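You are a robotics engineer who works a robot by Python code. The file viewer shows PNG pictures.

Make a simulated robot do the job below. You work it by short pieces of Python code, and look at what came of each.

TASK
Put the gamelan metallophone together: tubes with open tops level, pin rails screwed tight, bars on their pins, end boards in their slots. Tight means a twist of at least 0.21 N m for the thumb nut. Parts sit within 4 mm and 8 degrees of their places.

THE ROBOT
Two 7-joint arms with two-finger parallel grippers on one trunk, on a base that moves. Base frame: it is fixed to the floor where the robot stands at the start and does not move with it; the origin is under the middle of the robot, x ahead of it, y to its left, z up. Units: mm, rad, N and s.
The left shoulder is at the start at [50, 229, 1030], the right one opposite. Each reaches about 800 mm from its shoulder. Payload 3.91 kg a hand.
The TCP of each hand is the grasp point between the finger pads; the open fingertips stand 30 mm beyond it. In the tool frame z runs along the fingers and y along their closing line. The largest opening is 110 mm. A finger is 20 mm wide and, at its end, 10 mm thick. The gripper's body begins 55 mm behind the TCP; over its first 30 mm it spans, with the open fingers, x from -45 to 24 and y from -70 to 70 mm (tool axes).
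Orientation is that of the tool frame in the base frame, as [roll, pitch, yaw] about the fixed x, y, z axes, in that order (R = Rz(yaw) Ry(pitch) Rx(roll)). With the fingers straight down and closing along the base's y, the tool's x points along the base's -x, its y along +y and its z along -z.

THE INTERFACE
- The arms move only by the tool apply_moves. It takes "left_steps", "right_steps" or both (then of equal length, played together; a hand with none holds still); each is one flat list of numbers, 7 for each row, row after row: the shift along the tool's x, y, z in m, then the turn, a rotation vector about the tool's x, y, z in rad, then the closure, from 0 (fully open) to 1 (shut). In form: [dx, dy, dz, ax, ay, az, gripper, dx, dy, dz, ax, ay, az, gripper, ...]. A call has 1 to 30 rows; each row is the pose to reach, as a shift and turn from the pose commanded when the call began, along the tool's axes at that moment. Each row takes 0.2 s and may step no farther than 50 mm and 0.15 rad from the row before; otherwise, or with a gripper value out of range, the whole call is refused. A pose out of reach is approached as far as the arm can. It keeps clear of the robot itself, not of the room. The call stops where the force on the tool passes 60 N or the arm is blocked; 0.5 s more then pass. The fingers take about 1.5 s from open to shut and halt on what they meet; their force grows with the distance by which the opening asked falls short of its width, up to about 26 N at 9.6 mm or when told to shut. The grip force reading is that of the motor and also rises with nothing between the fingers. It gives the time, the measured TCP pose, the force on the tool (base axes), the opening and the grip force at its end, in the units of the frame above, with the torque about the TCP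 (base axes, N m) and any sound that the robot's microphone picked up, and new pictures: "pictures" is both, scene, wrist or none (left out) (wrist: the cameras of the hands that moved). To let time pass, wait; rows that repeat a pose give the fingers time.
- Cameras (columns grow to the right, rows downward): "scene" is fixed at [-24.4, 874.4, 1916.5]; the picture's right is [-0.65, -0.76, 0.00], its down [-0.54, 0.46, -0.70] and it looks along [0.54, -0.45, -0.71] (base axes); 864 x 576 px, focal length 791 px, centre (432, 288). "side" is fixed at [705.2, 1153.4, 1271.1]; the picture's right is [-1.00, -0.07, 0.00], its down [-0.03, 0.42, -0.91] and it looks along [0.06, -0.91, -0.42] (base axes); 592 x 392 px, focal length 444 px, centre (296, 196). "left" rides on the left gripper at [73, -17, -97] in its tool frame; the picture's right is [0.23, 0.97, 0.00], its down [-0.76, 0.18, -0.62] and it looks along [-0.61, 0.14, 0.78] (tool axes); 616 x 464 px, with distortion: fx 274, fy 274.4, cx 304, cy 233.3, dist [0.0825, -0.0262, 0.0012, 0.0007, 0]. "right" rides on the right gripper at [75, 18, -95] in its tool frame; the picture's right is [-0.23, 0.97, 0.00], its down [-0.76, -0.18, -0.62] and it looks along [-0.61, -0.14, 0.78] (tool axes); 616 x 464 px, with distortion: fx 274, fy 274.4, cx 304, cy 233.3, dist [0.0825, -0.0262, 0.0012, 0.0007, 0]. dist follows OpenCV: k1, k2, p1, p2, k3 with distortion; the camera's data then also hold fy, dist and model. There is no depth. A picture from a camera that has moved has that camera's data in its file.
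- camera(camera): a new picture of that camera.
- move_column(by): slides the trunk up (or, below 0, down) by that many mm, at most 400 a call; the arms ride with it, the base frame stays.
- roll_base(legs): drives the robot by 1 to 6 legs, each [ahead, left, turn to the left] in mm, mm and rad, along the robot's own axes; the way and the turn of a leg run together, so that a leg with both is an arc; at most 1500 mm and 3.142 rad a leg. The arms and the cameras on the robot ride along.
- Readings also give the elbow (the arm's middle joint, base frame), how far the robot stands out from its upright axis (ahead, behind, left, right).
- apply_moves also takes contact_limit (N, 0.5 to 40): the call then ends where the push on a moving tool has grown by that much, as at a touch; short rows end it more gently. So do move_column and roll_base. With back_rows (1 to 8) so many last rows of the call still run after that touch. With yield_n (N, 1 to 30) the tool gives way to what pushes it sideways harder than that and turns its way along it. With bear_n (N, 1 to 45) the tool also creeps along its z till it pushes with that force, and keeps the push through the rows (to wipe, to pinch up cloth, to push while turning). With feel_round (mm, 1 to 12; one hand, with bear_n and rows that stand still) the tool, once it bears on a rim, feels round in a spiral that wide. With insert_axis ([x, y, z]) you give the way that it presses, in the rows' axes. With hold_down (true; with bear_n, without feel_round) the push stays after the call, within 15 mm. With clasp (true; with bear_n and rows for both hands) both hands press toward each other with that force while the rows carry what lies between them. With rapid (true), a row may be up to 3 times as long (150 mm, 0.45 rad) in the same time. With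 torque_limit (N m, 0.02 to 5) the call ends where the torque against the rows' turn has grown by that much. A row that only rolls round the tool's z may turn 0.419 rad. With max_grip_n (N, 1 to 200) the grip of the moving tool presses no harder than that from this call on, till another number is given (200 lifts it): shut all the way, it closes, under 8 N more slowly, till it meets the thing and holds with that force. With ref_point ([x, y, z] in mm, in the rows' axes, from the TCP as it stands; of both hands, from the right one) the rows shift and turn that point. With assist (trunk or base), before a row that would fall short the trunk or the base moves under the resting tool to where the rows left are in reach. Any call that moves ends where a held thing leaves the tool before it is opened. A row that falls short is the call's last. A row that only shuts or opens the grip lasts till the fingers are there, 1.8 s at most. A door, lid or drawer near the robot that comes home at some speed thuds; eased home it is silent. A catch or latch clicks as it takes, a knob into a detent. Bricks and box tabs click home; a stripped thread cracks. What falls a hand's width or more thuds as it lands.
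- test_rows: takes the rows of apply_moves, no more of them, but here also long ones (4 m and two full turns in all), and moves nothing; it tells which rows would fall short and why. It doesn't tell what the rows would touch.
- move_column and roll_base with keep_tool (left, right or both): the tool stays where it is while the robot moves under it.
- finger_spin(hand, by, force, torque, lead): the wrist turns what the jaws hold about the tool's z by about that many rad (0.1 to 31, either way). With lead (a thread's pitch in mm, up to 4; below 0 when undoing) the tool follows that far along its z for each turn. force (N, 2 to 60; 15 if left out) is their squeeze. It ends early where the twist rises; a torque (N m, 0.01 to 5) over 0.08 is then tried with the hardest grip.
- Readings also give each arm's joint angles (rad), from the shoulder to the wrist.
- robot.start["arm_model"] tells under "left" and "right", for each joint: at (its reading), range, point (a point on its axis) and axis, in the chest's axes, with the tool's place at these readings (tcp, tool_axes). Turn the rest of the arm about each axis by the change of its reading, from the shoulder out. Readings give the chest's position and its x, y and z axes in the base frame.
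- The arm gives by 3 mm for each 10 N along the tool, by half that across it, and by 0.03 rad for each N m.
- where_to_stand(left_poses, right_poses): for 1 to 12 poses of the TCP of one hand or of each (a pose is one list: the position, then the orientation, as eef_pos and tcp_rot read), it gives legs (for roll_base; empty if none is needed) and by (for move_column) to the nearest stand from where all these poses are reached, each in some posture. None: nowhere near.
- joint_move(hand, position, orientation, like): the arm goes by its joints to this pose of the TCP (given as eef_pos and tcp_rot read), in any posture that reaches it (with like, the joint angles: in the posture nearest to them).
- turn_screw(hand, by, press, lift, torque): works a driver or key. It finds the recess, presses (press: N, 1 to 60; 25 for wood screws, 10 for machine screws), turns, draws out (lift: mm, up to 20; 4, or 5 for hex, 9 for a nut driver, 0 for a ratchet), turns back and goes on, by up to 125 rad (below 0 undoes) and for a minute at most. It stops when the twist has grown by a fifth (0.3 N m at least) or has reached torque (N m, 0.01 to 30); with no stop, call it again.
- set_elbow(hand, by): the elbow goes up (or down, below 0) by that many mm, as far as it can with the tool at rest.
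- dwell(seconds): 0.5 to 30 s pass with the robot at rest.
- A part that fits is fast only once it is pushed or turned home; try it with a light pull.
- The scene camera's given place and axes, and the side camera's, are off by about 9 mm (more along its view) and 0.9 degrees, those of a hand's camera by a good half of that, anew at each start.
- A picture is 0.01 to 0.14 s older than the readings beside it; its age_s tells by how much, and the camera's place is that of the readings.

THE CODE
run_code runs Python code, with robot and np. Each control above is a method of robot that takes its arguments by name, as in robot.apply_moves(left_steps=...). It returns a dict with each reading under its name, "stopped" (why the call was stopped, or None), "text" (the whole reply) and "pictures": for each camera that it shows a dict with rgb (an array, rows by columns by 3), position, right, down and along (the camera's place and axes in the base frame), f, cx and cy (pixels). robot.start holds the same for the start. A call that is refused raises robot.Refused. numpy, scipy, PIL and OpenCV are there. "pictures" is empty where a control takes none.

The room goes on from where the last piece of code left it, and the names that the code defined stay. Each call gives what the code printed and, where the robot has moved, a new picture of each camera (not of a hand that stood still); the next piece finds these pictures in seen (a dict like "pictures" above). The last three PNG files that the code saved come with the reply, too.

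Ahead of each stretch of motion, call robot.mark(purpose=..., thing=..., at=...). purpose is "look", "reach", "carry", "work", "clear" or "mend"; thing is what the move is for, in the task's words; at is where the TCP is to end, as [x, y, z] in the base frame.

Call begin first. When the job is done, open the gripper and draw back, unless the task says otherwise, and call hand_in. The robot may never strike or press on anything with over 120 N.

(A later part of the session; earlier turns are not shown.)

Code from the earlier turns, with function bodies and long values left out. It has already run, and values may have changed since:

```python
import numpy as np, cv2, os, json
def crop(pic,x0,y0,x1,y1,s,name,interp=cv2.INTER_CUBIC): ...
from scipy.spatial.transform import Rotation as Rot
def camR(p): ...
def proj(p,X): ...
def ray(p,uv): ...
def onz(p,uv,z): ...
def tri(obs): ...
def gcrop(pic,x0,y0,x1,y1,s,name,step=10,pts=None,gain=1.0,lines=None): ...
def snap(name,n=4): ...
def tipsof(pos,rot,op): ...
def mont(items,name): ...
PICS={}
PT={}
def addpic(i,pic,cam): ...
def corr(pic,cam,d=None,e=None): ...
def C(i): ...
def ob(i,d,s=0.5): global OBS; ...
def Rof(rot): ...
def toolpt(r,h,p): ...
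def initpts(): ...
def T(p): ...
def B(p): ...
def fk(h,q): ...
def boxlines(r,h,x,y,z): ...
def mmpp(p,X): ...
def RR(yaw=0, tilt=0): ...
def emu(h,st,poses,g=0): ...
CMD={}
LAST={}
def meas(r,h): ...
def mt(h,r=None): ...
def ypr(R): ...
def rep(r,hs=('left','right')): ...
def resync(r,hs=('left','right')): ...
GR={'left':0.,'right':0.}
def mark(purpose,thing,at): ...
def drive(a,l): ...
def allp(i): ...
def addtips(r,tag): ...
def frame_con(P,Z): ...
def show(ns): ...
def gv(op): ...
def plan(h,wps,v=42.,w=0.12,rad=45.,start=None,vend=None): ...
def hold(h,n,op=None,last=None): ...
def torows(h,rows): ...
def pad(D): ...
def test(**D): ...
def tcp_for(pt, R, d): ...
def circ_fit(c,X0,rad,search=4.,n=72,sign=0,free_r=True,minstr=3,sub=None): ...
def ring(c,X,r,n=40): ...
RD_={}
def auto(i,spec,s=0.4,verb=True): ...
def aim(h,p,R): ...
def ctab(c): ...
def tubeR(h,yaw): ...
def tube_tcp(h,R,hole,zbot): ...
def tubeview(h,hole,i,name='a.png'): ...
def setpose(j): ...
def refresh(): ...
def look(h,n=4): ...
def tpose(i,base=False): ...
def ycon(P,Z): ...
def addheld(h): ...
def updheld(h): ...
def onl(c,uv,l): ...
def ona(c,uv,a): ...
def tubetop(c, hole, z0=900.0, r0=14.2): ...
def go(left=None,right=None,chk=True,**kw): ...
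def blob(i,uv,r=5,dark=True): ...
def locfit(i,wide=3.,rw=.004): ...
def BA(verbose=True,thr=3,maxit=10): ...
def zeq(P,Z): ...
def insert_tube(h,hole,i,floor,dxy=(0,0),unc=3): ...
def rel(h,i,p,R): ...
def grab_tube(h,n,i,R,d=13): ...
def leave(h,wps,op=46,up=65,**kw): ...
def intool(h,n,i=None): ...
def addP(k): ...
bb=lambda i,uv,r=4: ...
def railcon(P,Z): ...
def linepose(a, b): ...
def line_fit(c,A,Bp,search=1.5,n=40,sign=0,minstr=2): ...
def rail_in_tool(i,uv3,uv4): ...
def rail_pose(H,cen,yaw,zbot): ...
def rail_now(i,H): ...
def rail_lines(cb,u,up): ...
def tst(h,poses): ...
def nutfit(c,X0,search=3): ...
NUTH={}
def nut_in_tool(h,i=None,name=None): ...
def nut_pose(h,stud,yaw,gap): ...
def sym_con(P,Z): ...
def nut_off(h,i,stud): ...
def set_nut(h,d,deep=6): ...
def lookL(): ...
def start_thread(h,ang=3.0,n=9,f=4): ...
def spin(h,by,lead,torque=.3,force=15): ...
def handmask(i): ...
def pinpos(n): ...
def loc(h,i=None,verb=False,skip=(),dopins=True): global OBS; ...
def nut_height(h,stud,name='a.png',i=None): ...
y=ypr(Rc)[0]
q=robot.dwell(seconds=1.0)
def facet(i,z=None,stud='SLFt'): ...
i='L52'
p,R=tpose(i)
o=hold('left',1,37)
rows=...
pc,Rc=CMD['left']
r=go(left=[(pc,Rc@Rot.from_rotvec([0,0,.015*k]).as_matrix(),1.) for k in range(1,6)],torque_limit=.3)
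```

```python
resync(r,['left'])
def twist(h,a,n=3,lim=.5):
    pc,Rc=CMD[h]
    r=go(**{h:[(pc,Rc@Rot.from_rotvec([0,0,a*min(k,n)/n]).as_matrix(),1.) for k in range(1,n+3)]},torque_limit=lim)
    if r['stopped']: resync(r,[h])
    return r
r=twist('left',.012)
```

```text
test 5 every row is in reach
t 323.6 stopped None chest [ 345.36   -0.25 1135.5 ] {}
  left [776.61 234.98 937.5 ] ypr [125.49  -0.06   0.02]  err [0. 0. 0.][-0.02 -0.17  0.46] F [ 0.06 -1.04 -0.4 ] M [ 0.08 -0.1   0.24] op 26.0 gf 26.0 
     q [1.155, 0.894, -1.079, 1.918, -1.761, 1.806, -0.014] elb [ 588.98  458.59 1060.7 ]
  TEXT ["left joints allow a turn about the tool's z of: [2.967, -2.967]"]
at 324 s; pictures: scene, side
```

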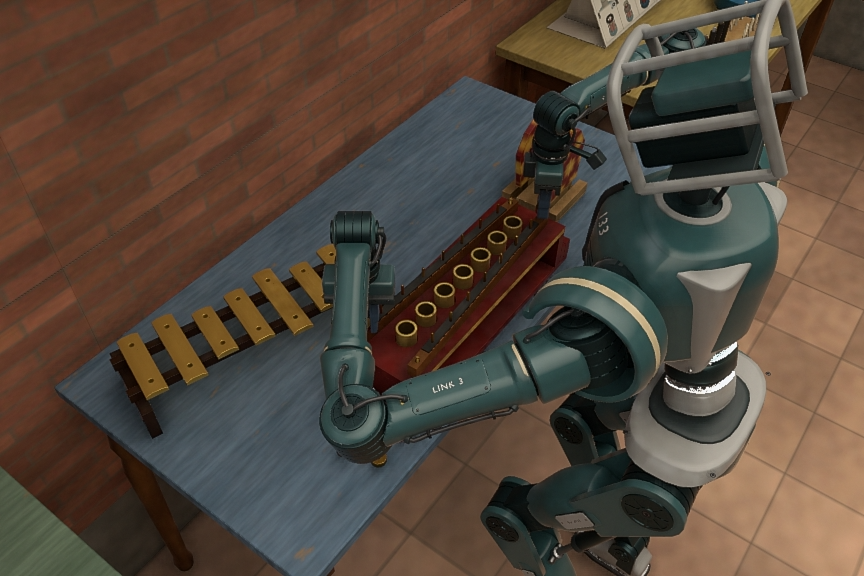

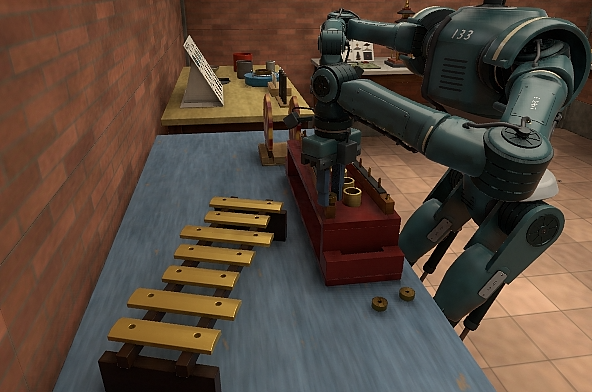

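```python
r=twist('left',.005,n=1)
iR=look('right'); 
ob(iR,dict(KRn=None)); iR=loc('right',iR); dR=nut_off('right',iR,'SRNt')
print(blob(iR,NUTH['right']['uv'],9),NUTH['right']['uv'])
```

```text
test 3 every row is in reach
t 324.3 stopped None chest [ 345.36   -0.25 1135.5 ] {}
  left [776.61 234.98 937.5 ] ypr [125.43  -0.06   0.02]  err [0. 0. 0.][-0.02 -0.17  0.69] F [-1.31  0.11 -0.5 ] M [-0.09  0.1   0.18] op 26.0 gf 25.3 
     q [1.155, 0.894, -1.079, 1.918, -1.761, 1.806, -0.017] elb [ 588.98  458.59 1060.7 ]
  TEXT ["left joints allow a turn about the tool's z of: [2.967, -2.967]"]
R54 corr [ 0.44 -0.12  0.12] {'Q6': 0.1}
right nut - stud [-1.37  1.39  5.14] ypr [29.83 -0.24 -0.23] corr [ 0.44 -0.12  0.12]
[302.99 189.48] [302.92 189.46]
at 324 s; pictures: scene, side
```

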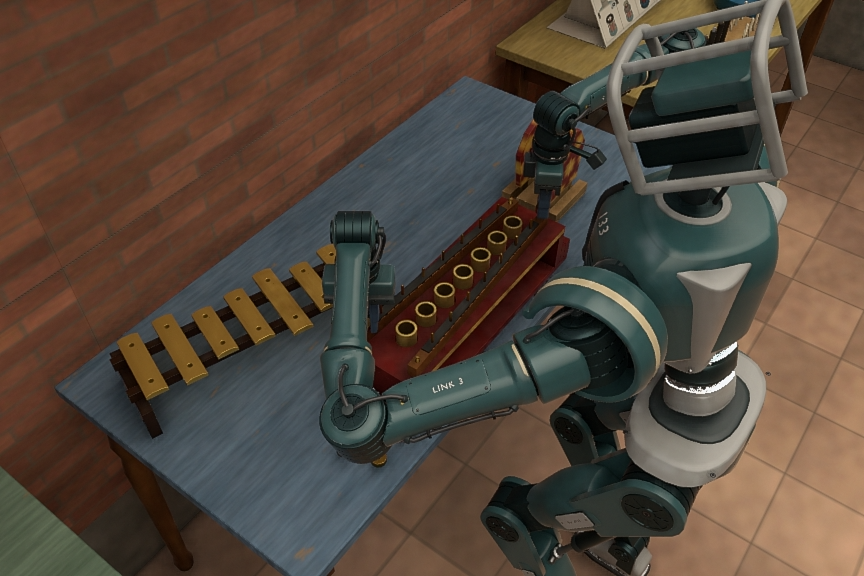

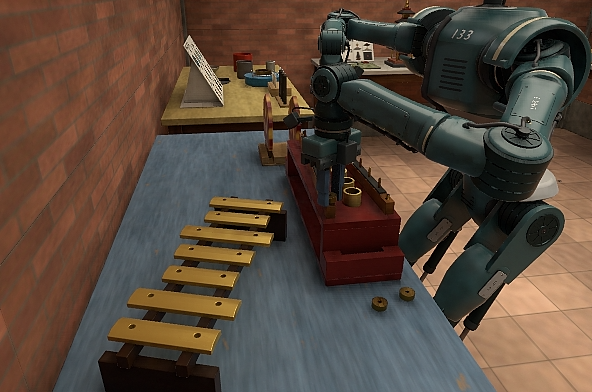

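```python
for k in range(5):
    q=robot.dwell(seconds=.5); print(T(q['left_torque']),q['left_opening'],q['left_joint angles'][6],round(ypr(mt('left',q)[1])[0],2))
LAST['r']=q
```

```text
[-0.08  0.12  0.19] 26.0 -0.019 125.32
[0.   0.05 0.17] 26.0 -0.021 125.26
[ 0.06 -0.13  0.19] 26.0 -0.021 125.15
[ 0.03 -0.13  0.14] 26.0 -0.023 125.15
[-0.04  0.06  0.12] 26.0 -0.023 125.15
at 327 s; pictures: scene, side
```

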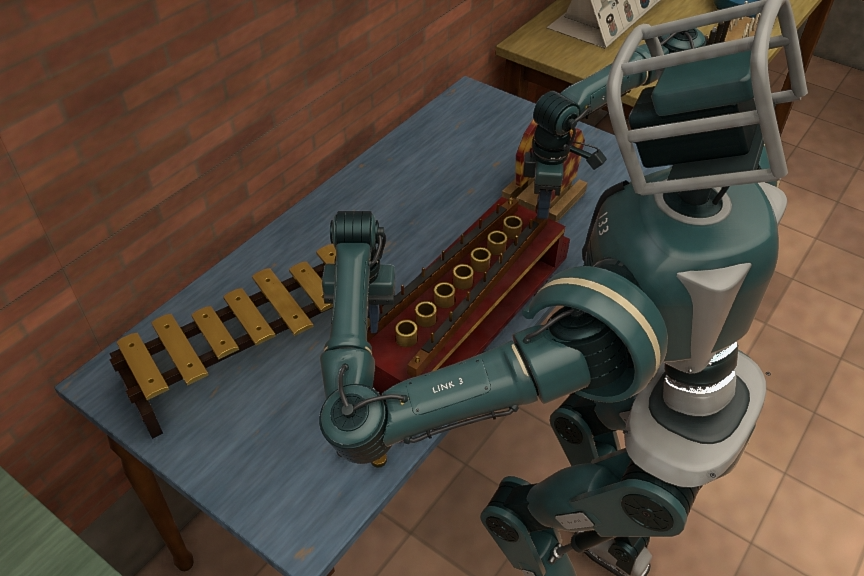

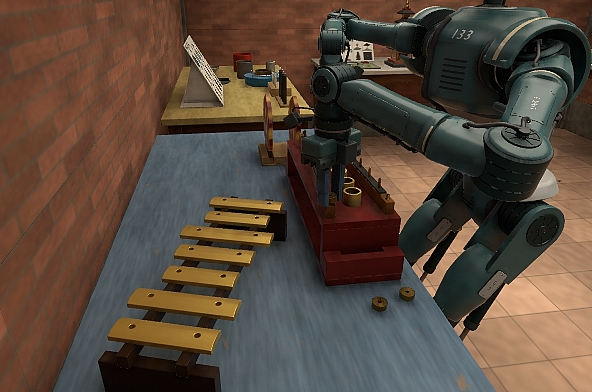

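```python
def tighten(h,lim=.33,step=.005,n=16):
    pc,Rc=CMD[h]; q0=LAST['r'][h+'_joint angles'][6]; y0=ypr(mt(h)[1])[0]
    r=go(**{h:[(pc,Rc@Rot.from_rotvec([0,0,step*k]).as_matrix(),1.) for k in range(1,n+1)]},torque_limit=lim)
    if r['stopped']: resync(r,[h])
    print('turned deg',round(y0-ypr(mt(h)[1])[0],2)); return r
r=tighten('left',lim=.22)   # 0.12 N m is already on, so this ends at about 0.34
```

```text
test 16 every row is in reach
t 333.6 stopped None chest [ 345.36   -0.25 1135.5 ] {}
  left [776.73 235.05 937.5 ] ypr [120.39  -0.    -0.03]  err [0.12 0.07 0.  ][ 0.06 -0.18  0.23] F [-1.1  -1.59  0.3 ] M [-0.01  0.02  0.12] op 26.6 gf 25.8 
     q [1.159, 0.894, -1.082, 1.918, -1.759, 1.805, -0.105] elb [ 587.31  458.89 1060.9 ]
  TEXT ["left joints allow a turn about the tool's z of: [2.793, -3.142]"]
turned deg 4.76
at 334 s; pictures: scene, left, side
```

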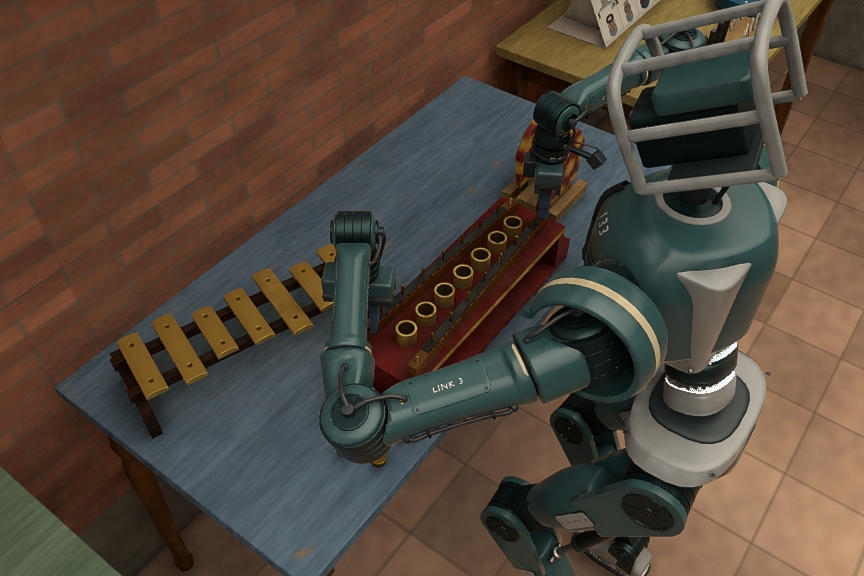

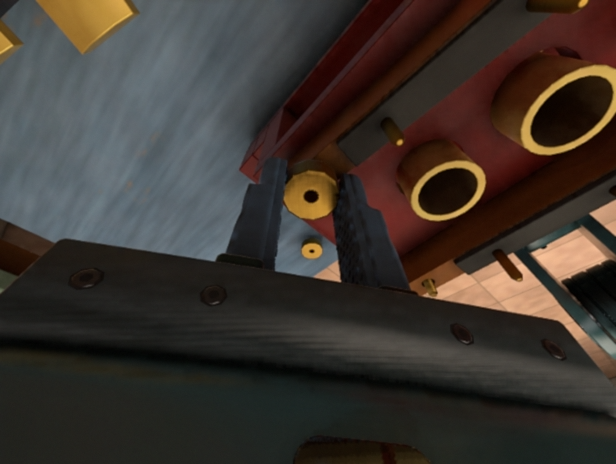

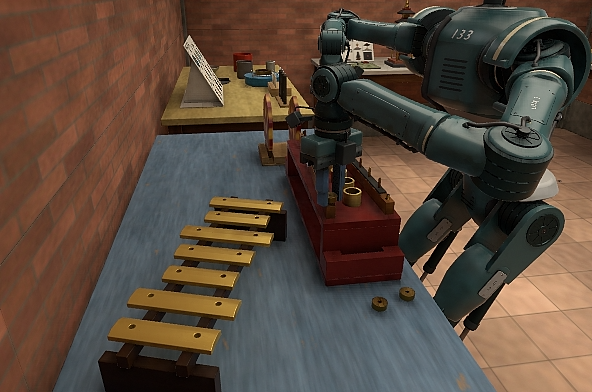

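```python
i=loc('left',look('left',10))
def facet(i,z=920.2,stud='SLFt',plot=None):
    c=C(i); p,R=tpose(i); X=PT[stud].copy(); X[2]=z
    f=circ_fit(c,X,13.65,sign=0,search=1.3,n=240,sub=lambda u:abs(u@R[:,1])<.9); Q=T(f['Q'])[:,:2]-T(f['X'])[:2]; a=np.arctan2(Q[:,1],Q[:,0]); rr=np.linalg.norm(Q,axis=1)-f['r']
    out=[]
    for side in(1,-1):
        m=(np.abs(rr)<.6)&(side*(Q@R[:2,0])>0); A=np.c_[np.cos(12*a),np.sin(12*a),np.ones_like(a),np.cos(a),np.sin(a)][m]; s=np.linalg.lstsq(A,rr[m],rcond=None)[0]
        out.append((round(np.degrees(np.arctan2(s[1],s[0]))/12%30,1),round(float(np.hypot(*s[:2])),2)))
    print(i,'vertex azimuth',[tuple(map(float,o)) for o in out],'yaw',round(ypr(R)[0],1),'op',RD_[i][PICS[i][1]+'_opening'])
for j in('L50','L51','L52','L53',i): facet(j)
mont([(C(j),270,155,350,235,7,dict(gain=1.3,step=0)) for j in('L53',i)],'a.png')
```

```text
L55 corr [0.11 1.52 0.14] {'P1': 0.0, 'P2': 0.0, 'N3': 0.1, 'F1': 0.2}
L50 vertex azimuth [(23.2, 0.19), (23.4, 0.17)] yaw -21.2 op 40.5
L51 vertex azimuth [(22.0, 0.19), (21.8, 0.17)] yaw -21.0 op 42.1
L52 vertex azimuth [(21.9, 0.2), (21.0, 0.15)] yaw -41.8 op 25.4
L53 vertex azimuth [(22.7, 0.17), (21.8, 0.16)] yaw 125.7 op 26.0
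L55 vertex azimuth [(20.6, 0.2), (20.2, 0.16)] yaw 120.4 op 26.6
at 334 s; pictures: a.png
```

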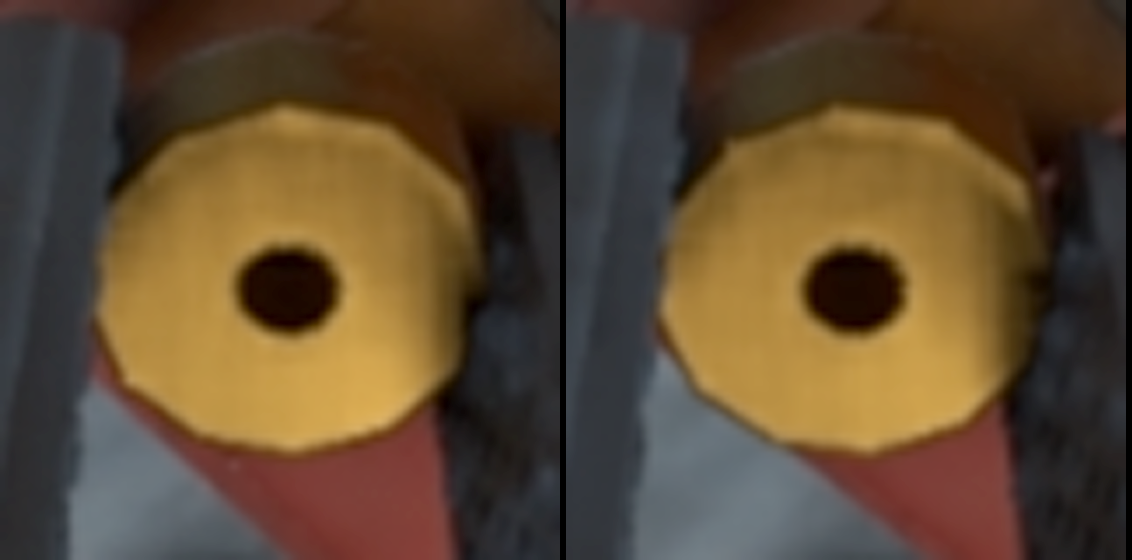

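```python
pc,Rc=CMD['left']
r=go(left=hold('left',1,33)+[(pc,RR(108),gv(33)),(pc,RR(96),gv(33)),(pc,RR(96),1.)])
r=tighten('left',lim=.27,step=.005,n=20)
i=loc('left',look('left',8)); facet(i)
```

```text
test 4 every row is in reach
t 335.4 stopped None chest [ 345.36   -0.25 1135.5 ] {}
  left [776.93 234.59 937.8 ] ypr [95.87 -0.   -0.09]  err [ 0.32 -0.39  0.3 ][ 0.01 -0.09 -0.13] F [-0.41 -0.42  0.1 ] M [ 0.05 -0.01 -0.05] op 26.1 gf 25.7 
     q [1.175, 0.897, -1.101, 1.918, -1.752, 1.792, -0.531] elb [ 586.18  457.62 1062.7 ]
  TEXT ["left joints allow a turn about the tool's z of: [2.443, -3.491]"]
test 20 every row is in reach
t 339.5 stopped None chest [ 345.46   -0.27 1135.5 ] {}
  left [776.95 235.1  937.7 ] ypr [90.2  -0.06 -0.09]  err [0.34 0.12 0.2 ][-0.06 -0.09 -0.07] F [-0.12 -0.49  0.5 ] M [ 0.02 -0.   -0.1 ] op 25.6 gf 25.4 
     q [1.178, 0.901, -1.105, 1.918, -1.751, 1.789, -0.632] elb [ 588.72  463.08 1063.7 ]
  TEXT ["left joints allow a turn about the tool's z of: [2.269, -3.665]"]
turned deg 5.67
L56 corr [0.16 0.47 0.37] {'P1': 0.4, 'F1': 0.8}
L56 vertex azimuth [(20.5, 0.18), (20.6, 0.14)] yaw 90.2 op 25.6
at 340 s; pictures: scene, left, side
```

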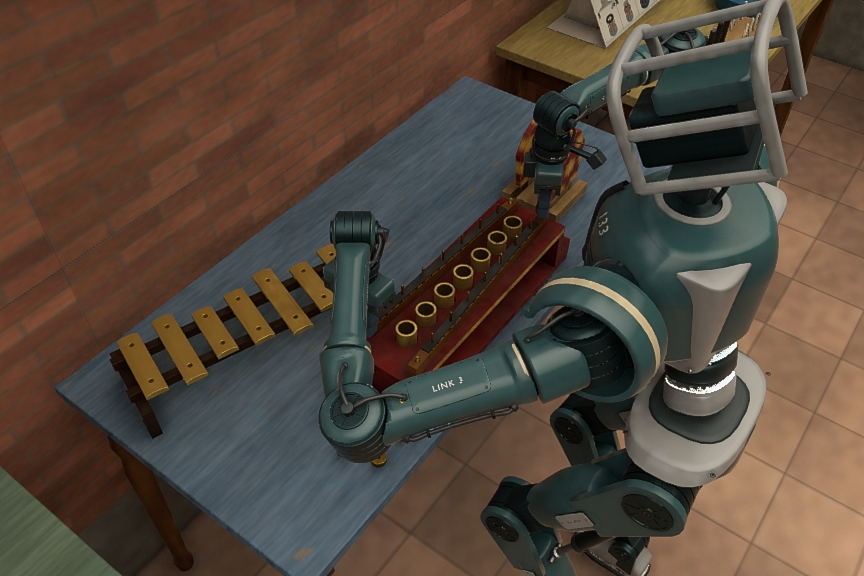

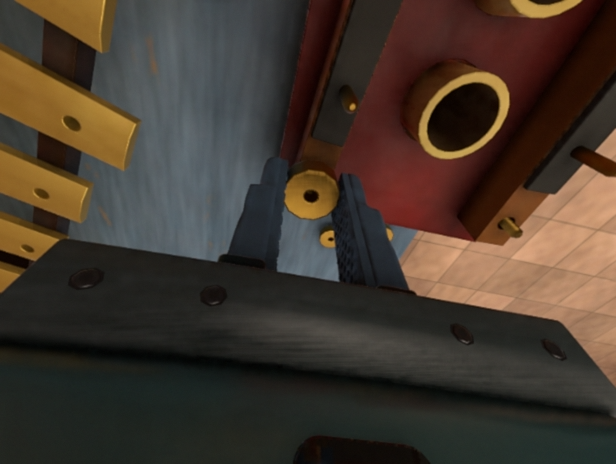

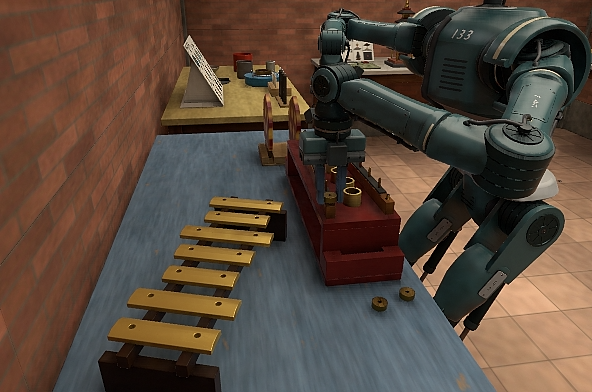

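```python
import inspect
from PIL import Image
ims={c:robot.camera(camera=c)['pictures'][c]['rgb'] for c in ['scene','side','left','right']}
Image.fromarray(ims['scene']).save('s.png')
Image.fromarray(np.hstack([ims['left'],ims['right']])).save('h.png')
Image.fromarray(ims['side']).resize((1184,784),Image.LANCZOS).save('d.png')
rep(LAST['r']); print(CMD,GR)
```

```text
t 339.5 stopped None chest [ 345.46   -0.27 1135.5 ] {}
  left [776.95 235.1  937.7 ] ypr [90.2  -0.06 -0.09]  err [0.34 0.12 0.2 ][-0.06 -0.09 -0.07] F [-0.12 -0.49  0.5 ] M [ 0.02 -0.   -0.1 ] op 25.6 gf 25.4 
     q [1.178, 0.901, -1.105, 1.918, -1.751, 1.789, -0.632] elb [ 588.72  463.08 1063.7 ]
  right [ 680.78 -186.5   952.6 ] ypr [29.86 -0.23 -0.26]  err [-0.75  2.17 -1.28][-0.34  0.07 -0.14] F [-0.13  0.75 -0.5 ] M [ 0.03 -0.05  0.02] op 26.3 gf 26.3 
     q [1.698, 0.965, -1.686, 2.288, -1.524, 1.518, -2.34] elb [ 590.16 -473.89 1158.7 ]
{'left': (array([776.61, 234.98, 937.5 ]), array([[ 0., -1.,  0.],
       [-1., -0.,  0.],
       [ 0.,  0., -1.]])), 'right': (array([ 681.53, -188.67,  953.88]), array([[-0.87, -0.5 ,  0.  ],
       [-0.5 ,  0.87,  0.  ],
       [-0.  ,  0.  , -1.  ]]))} {'left': 1.0, 'right': 1.0}
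at 340 s; pictures: s.png, h.png, d.png
```

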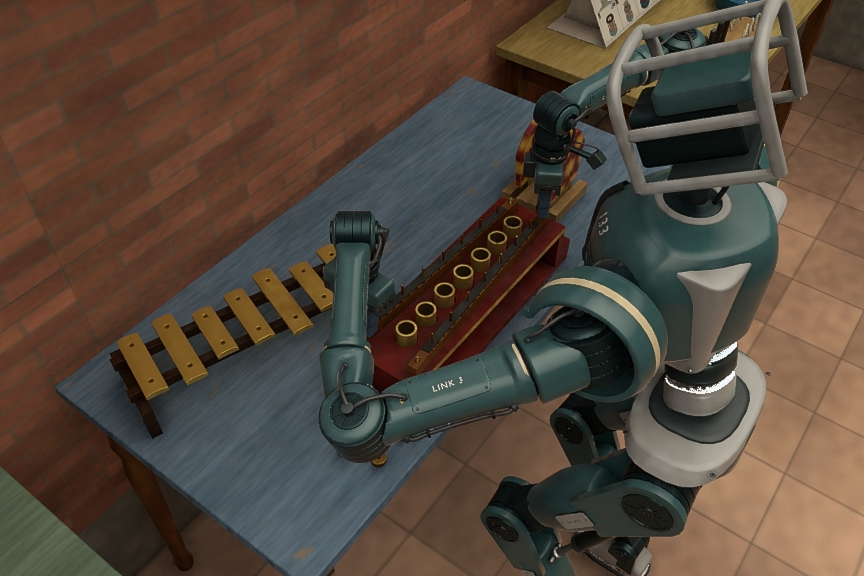

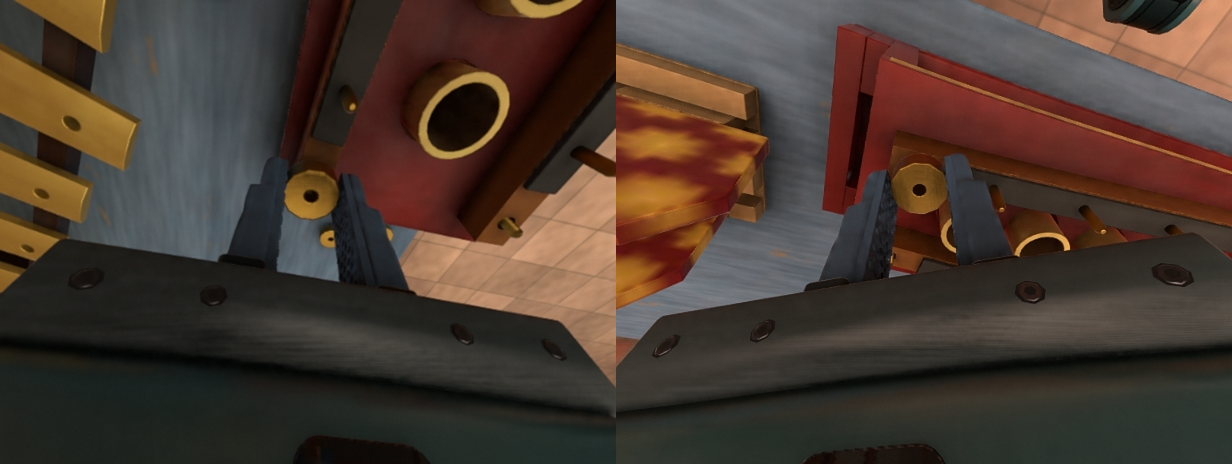

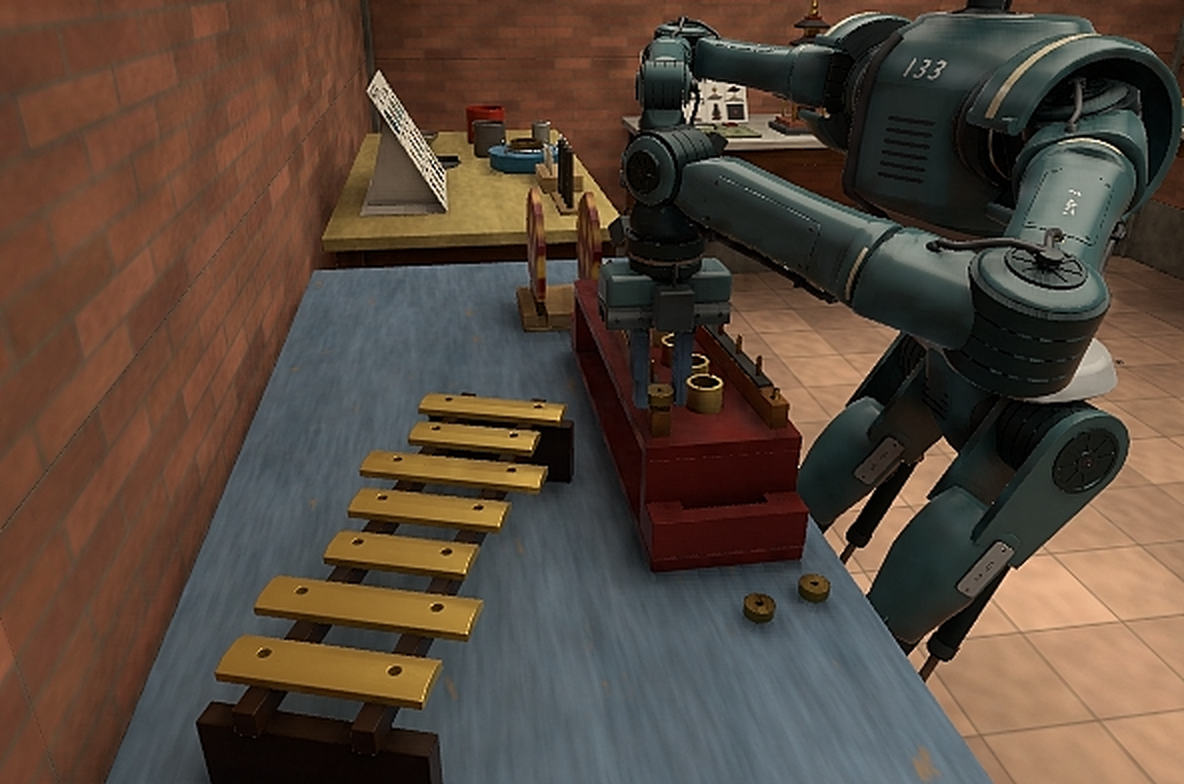

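```python
i=loc('right'); dR=nut_off('right',i,'SRNt')
mark('carry','thumb nut onto the near-right stud of the pin rail',T(PT['SRNt'])+[0,0,32])
r=set_nut('right',dR)
i=loc('right'); nut_off('right',i,'SRNt'); print(nut_height('right','SRNt','a.png',i))
```

```text
R57 corr [ 0.41 -0.14  0.08] {'Q6': 0.0}
right nut - stud [-1.37  1.35  5.09] ypr [29.83 -0.28 -0.23] corr [ 0.41 -0.14  0.08]
test 10 every row is in reach
t 340.5 stopped stopped in row 2 (right hand): the force on the tool changed by as much as was asked; the commanded pose now lies on the row's line, as far along as the tool got chest [ 345.36   -0.25 1135.5 ] {}
  right [ 682.32 -187.79  952.  ] ypr [29.86 -0.23 -0.26]  err [ 0.14  1.52 -1.04][-0.34  0.07 -0.14] F [-0.36 -0.22 -0.7 ] M [-0.03 -0.   -0.01] op 25.3 gf 26.1 
     q [1.696, 0.969, -1.686, 2.285, -1.524, 1.52, -2.347] elb [ 586.8  -472.47 1157.7 ]
  TEXT ["right joints allow a turn about the tool's z of: [5.236, -0.524]"]
R58 corr [0.65 0.1  0.43] {'Q6': 0.1}
right nut - stud [-0.04  0.43  4.77] ypr [29.86 -0.17 -0.22] corr [0.65 0.1  0.43]
R58 corr [0.65 0.1  0.43] {'Q6': 0.1}
nut top by radius [ 684.95 -186.6   916.73] by place [ 682.94 -187.17  920.77] n 29 tips z 922.7 tcp-stud [-0.37  0.34]
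(np.float64(919.4210019814755), np.float64(922.6660396979153))
at 341 s; pictures: scene, side, a.png
```

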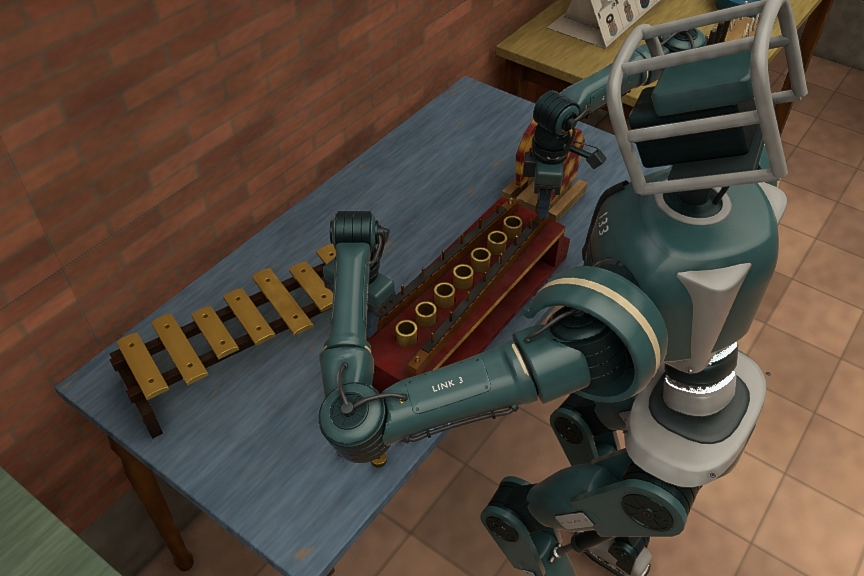

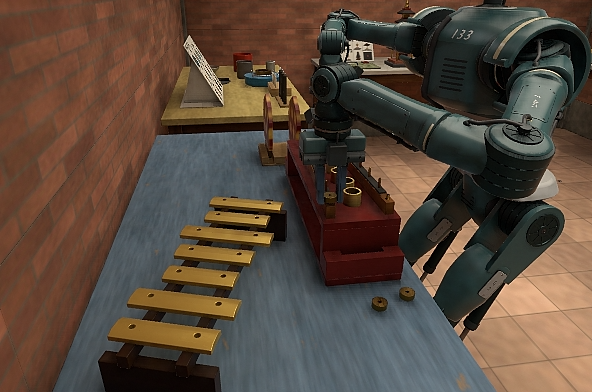

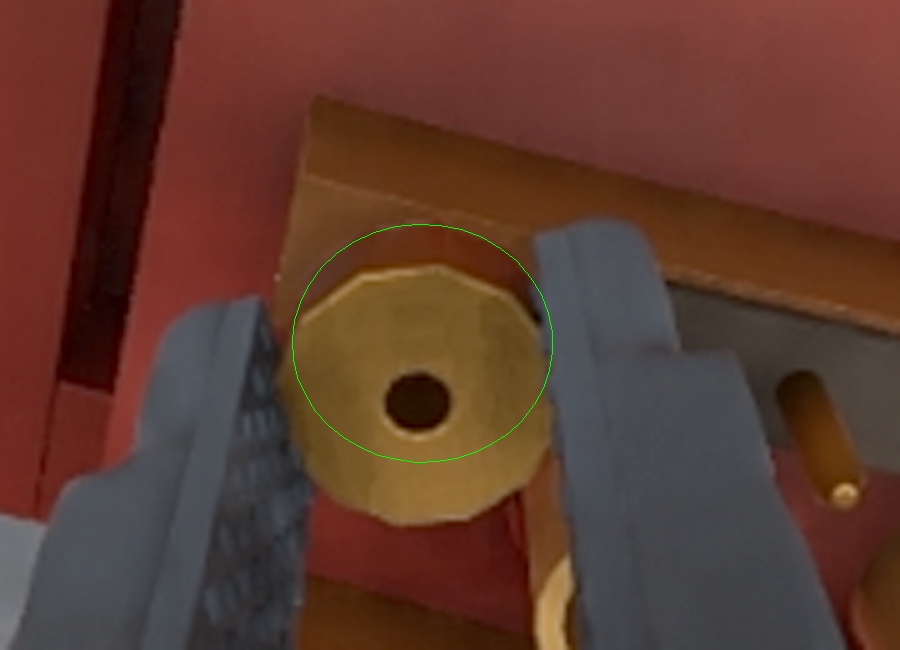

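```python
pc,Rc=CMD['right']; pc=pc-[0,0.3,0]
r=go(right=[(pc+[0,0,-z],Rc,1.) for z in np.arange(1,10.1,1.)],contact_limit=4)
i=loc('right'); nut_off('right',i,'SRNt'); it=nut_in_tool('right',i); mont([it],'a.png')
```

```text
test 10 every row is in reach
t 342.5 stopped stopped in row 7 (right hand): the force on the tool changed by as much as was asked; the commanded pose now lies on the row's line, as far along as the tool got chest [ 345.36   -0.25 1135.5 ] {}
  right [ 683.42 -189.19  947.3 ] ypr [29.81 -0.23 -0.02]  err [1.25 0.42 0.  ][-0.13  0.19 -0.19] F [0.65 0.98 0.5 ] M [0.   0.02 0.02] op 25.3 gf 26.0 
     q [1.682, 0.969, -1.693, 2.281, -1.539, 1.508, -2.351] elb [ 587.83 -470.76 1159.1 ]
  TEXT ["right joints allow a turn about the tool's z of: [5.236, -0.524]"]
no landmarks
right nut - stud [ 0.39 -0.12 -0.99] ypr [29.81 -0.23 -0.01] corr [0. 0. 0.]
right r 13.69 54 3.21 outer [-0.68 -0.09 21.69] hole [-0.63 -0.07 21.69] unscaled [-0.85 -0.13 22.  ] tcp z-nut 172.15206543105012
at 342 s; pictures: scene, right, side, a.png
```

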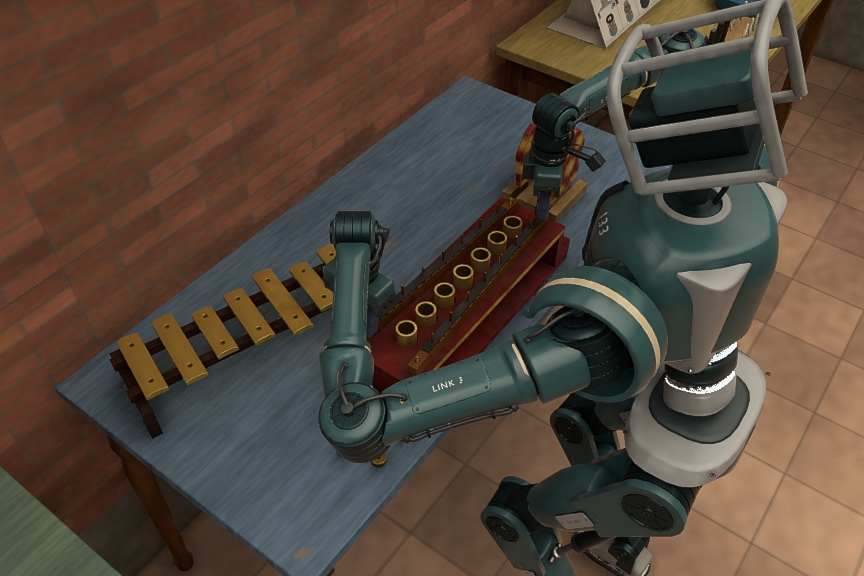

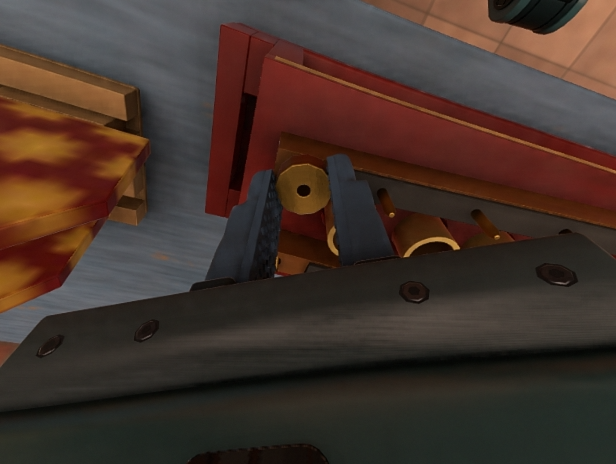

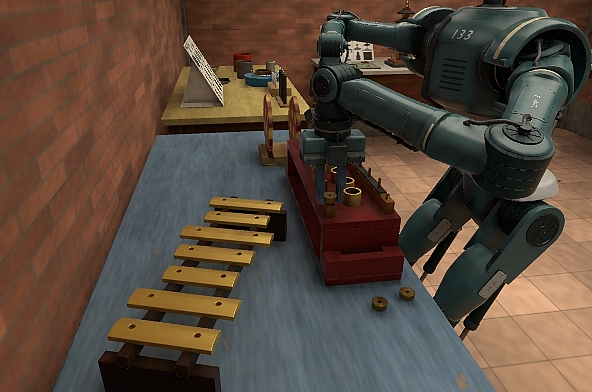

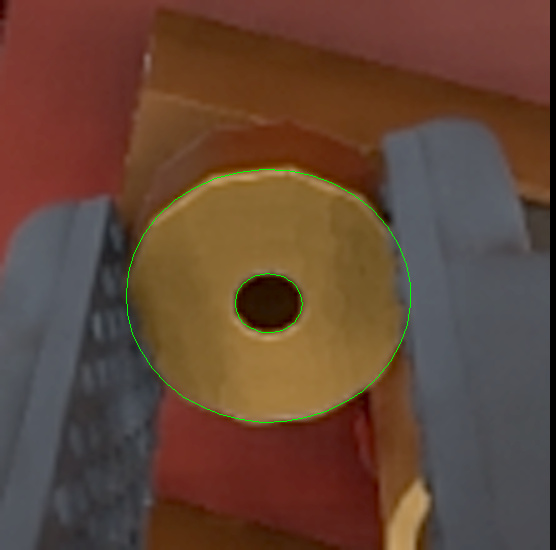

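```python
mark('work','screw the thumb nut on the near-right stud tight',mt('right')[0]-[0,0,4.4])
r=start_thread('right',ang=4.6,n=13,f=4)
i=loc('right'); print(nut_height('right','SRNt','a.png',i))
```

```text
test 13 right hand would fall short: row 9, 10, 11, 12, 13 (row 9: joint 7 at its end (1 is at the shoulder); short by 2.0 mm and 2.443 rad; another posture of the arm reaches the last pose; with assist the robot looks for a place from which the rows are in reach)
Traceback (most recent call last):
  File "code85", line 2, in <module>
    r=start_thread('right',ang=4.6,n=13,f=4)
  File "code65", line 5, in start_thread
    r=go(**{h:rows},bear_n=f); print('sank',z0-mt(h)[0][2]); return r
  File "code32", line 5, in go
    if chk and not test(**D): raise RuntimeError('not in reach')
                              ^^^^^^^^^^^^^^^^^^^^^^^^^^^^^^^^^^
RuntimeError: not in reach
at 342 s; pictures: scene, side
```

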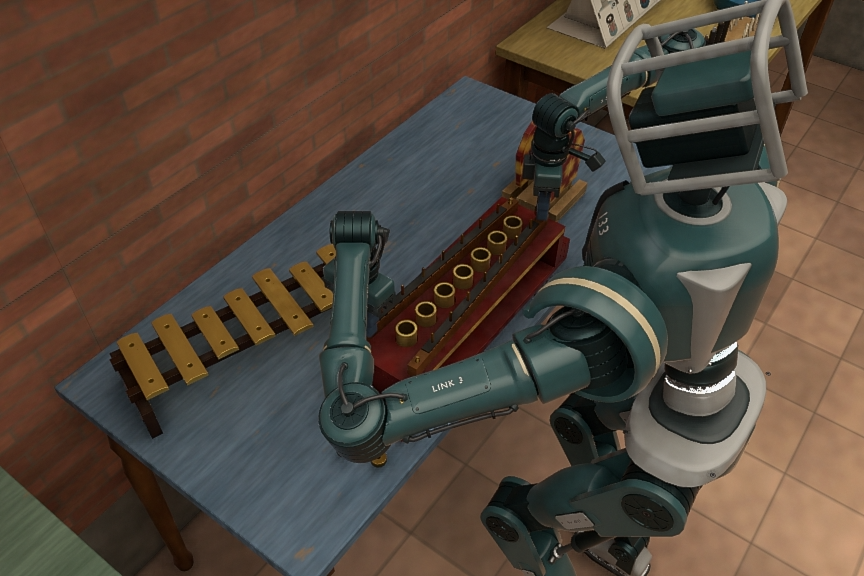

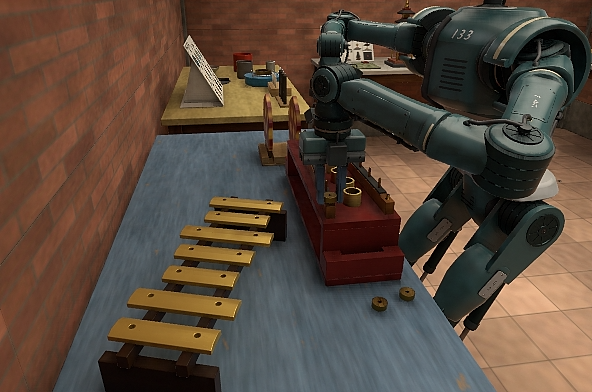

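```python
r=start_thread('right',ang=3.1,n=9,f=4)
i=loc('right'); print(nut_height('right','SRNt','a.png',i))
```

```text
test 9 every row is in reach
t 344.9 stopped None chest [ 345.36    0.17 1135.5 ] {}
  right [ 684.44 -188.4   947.  ] ypr [-147.76   -0.17   -0.09]  err [0. 0. 0.][0. 0. 0.] F [2.13 5.87 1.8 ] M [ 0.07 -0.16  0.  ] op 25.3 gf 26.1 
     q [1.592, 0.974, -1.597, 2.283, -1.569, 1.553, 0.749] elb [ 587.19 -474.72 1140.7 ]
  TEXT ["right joints allow a turn about the tool's z of: [2.269, -3.665]"]
sank 0.2999999999999545
R60 corr [ 0.3   0.65 -0.3 ] {'P7': 0.0, 'Q6': 0.2, 'Q7': 0.3}
R60 corr [ 0.3   0.65 -0.3 ] {'P7': 0.0, 'Q6': 0.2, 'Q7': 0.3}
nut top by radius [ 681.18 -187.91  921.64] by place [ 682.96 -187.33  924.96] n 48 tips z 916.3 tcp-stud [0.36 0.48]
(np.float64(923.8543714314134), np.float64(916.2758981863482))
at 345 s; pictures: scene, right, side, a.png
```

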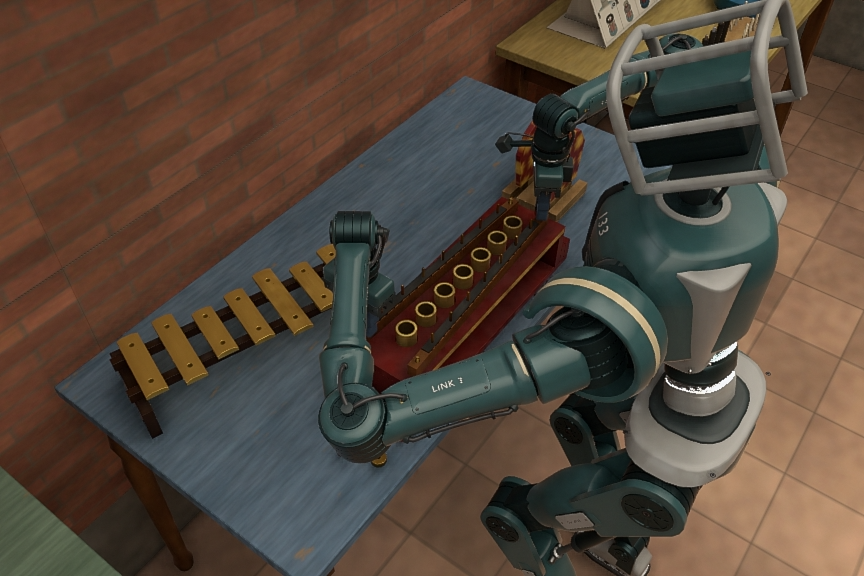

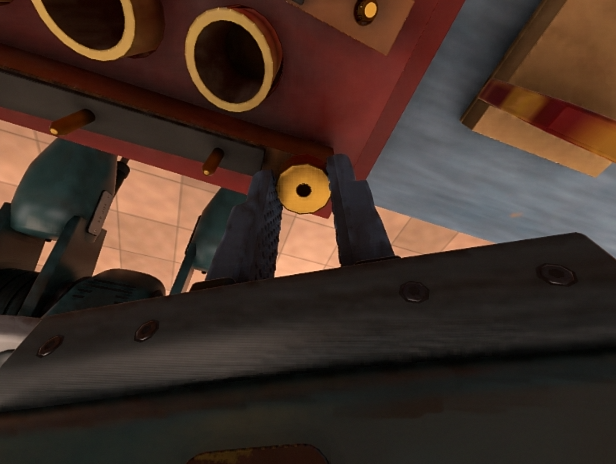

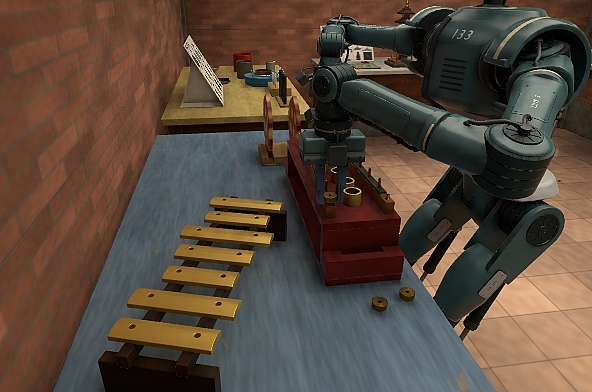

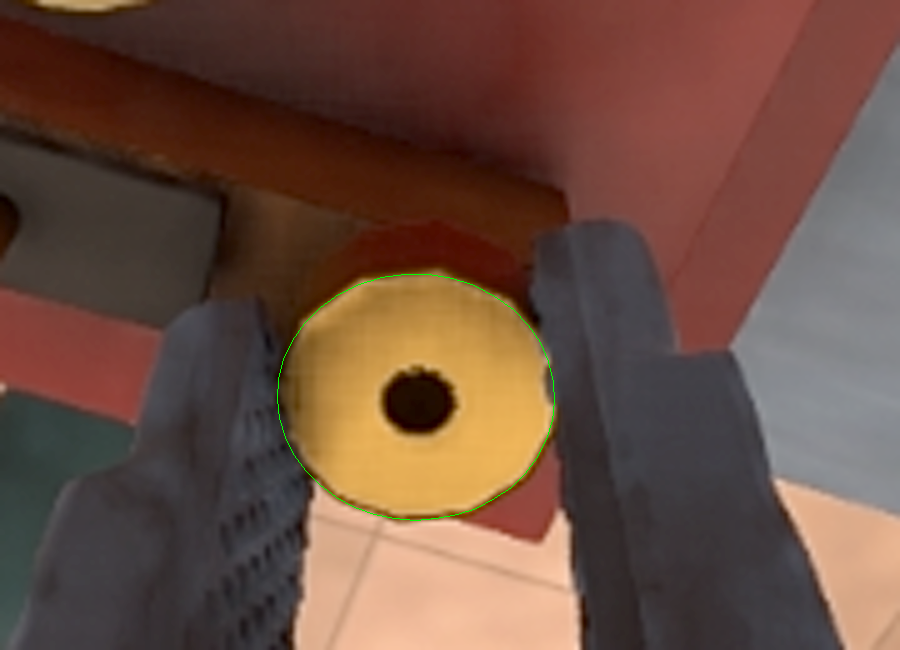

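```python
def raw(h,rows,**kw):
    r=robot.apply_moves(**{h+'_steps':[float(x) for row in rows for x in row]},**kw); resync(r,[h]); GR[h]=rows[-1][6]; LAST['r']=r
    p,R=mt(h,r); room=[l for l in r['text'].split('\n') if 'allow a turn' in l and l.startswith(h)]
    ex=[l for l in r['text'].split('\n') if not l.startswith(('left_','right_','time_s','trunk travel','robot x','stands out','chest ','stopped in')) and 'allow a turn' not in l]
    print('t',r['time_s'],'p',p,'yaw',round(ypr(R)[0],1),'F',T(r[h+'_ft_force']),'M',T(r[h+'_torque']),'op',r[h+'_opening'],'q7',r[h+'_joint angles'][6],'| stop:',r['stopped'],ex)
    return r
def fwd(h,deg,lim=.28,step=.40,lead=1.):
    a=np.radians(deg); n=int(np.ceil(a/step))
    return raw(h,[[0,0,lead*1e-3*a*k/n/2/np.pi,0,0,a*k/n,1.] for k in range(1,n+1)],torque_limit=lim)
def bwd(h,deg,dz=0.,dxy=(0,0),op=35):
    a=np.radians(deg); n=int(np.ceil(a/.41)); g=gv(op); d=mt(h)[1].T@np.array([dxy[0],dxy[1],-dz])*1e-3
    rows=[[0,0,0,0,0,0,g]]+[[*(d*k/n),0,0,-a*k/n,g] for k in range(1,n+1)]+[[*d,0,0,-a,1.]]
    return raw(h,rows)
print(robot.test_rows(right_steps=[0,0,0,0,0,2.09,1.,0,0,0,0,0,2.09-5.236,1.])['text'])
r=fwd('right',120)
```

```text
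every row is in reach
t 346.5 p [ 683.13 -188.71  945.1 ] yaw 92.3 F [2.29 1.82 2.4 ] M [0.02 0.04 0.04] op 25.3 q7 2.848 | stop: None []
at 347 s; pictures: scene, right, side
```

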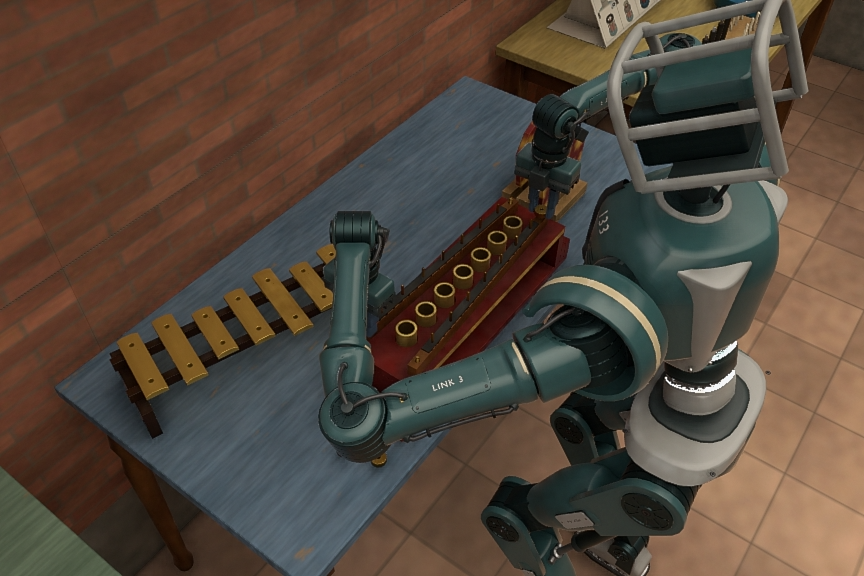

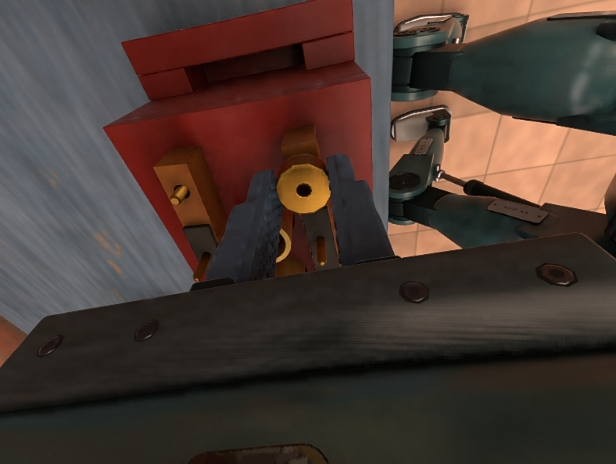

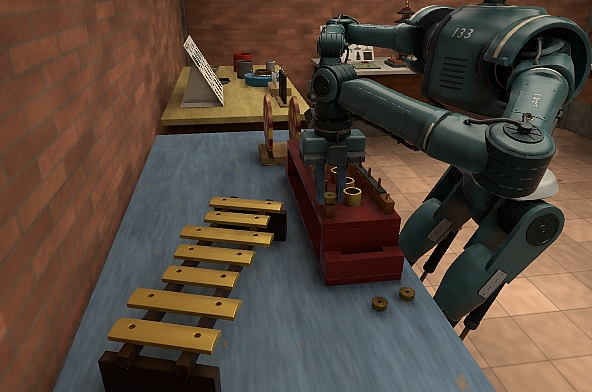

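```python
i=loc('right'); print(nut_height('right','SRNt',None,i)); mont([nut_in_tool('right',i)],'a.png')
tz=tpose(i)[0][2]-30
r=bwd('right',300,dz=tz-912.5)
r=fwd('right',300)
i=loc('right'); print(nut_height('right','SRNt','b.png',i))
```

```text
no landmarks
no landmarks
nut top by radius [ 683.63 -184.78  918.55] by place [ 683.01 -187.81  924.05] n 58 tips z 914.8 tcp-stud [0.06 0.15]
(np.float64(922.2188703198643), np.float64(914.8497681446539))
right r 13.18 51 3.62 outer [-2.89 -0.45 26.11] hole [-2.9  -0.45 26.11] unscaled [-0.62  0.1  22.  ] tcp z-nut 170.09666925944327
t 350.9 p [ 683.39 -188.46  940.8 ] yaw 32.6 F [-0.79  1.84 -0.4 ] M [ 0.    0.05 -0.02] op 26.8 q7 -2.395 | stop: None []
t 354.1 p [ 683.45 -187.35  942.  ] yaw 92.1 F [ 2.54  3.3  -0.1 ] M [0.   0.02 0.02] op 26.7 q7 2.848 | stop: None []
no landmarks
no landmarks
nut top by radius [ 683.34 -184.49  919.38] by place [ 682.67 -187.74  925.09] n 62 tips z 911.4 tcp-stud [-0.16  0.71]
(np.float64(923.1855286599579), np.float64(911.4268336581938))
at 354 s; pictures: scene, right, side, a.png, b.png
```

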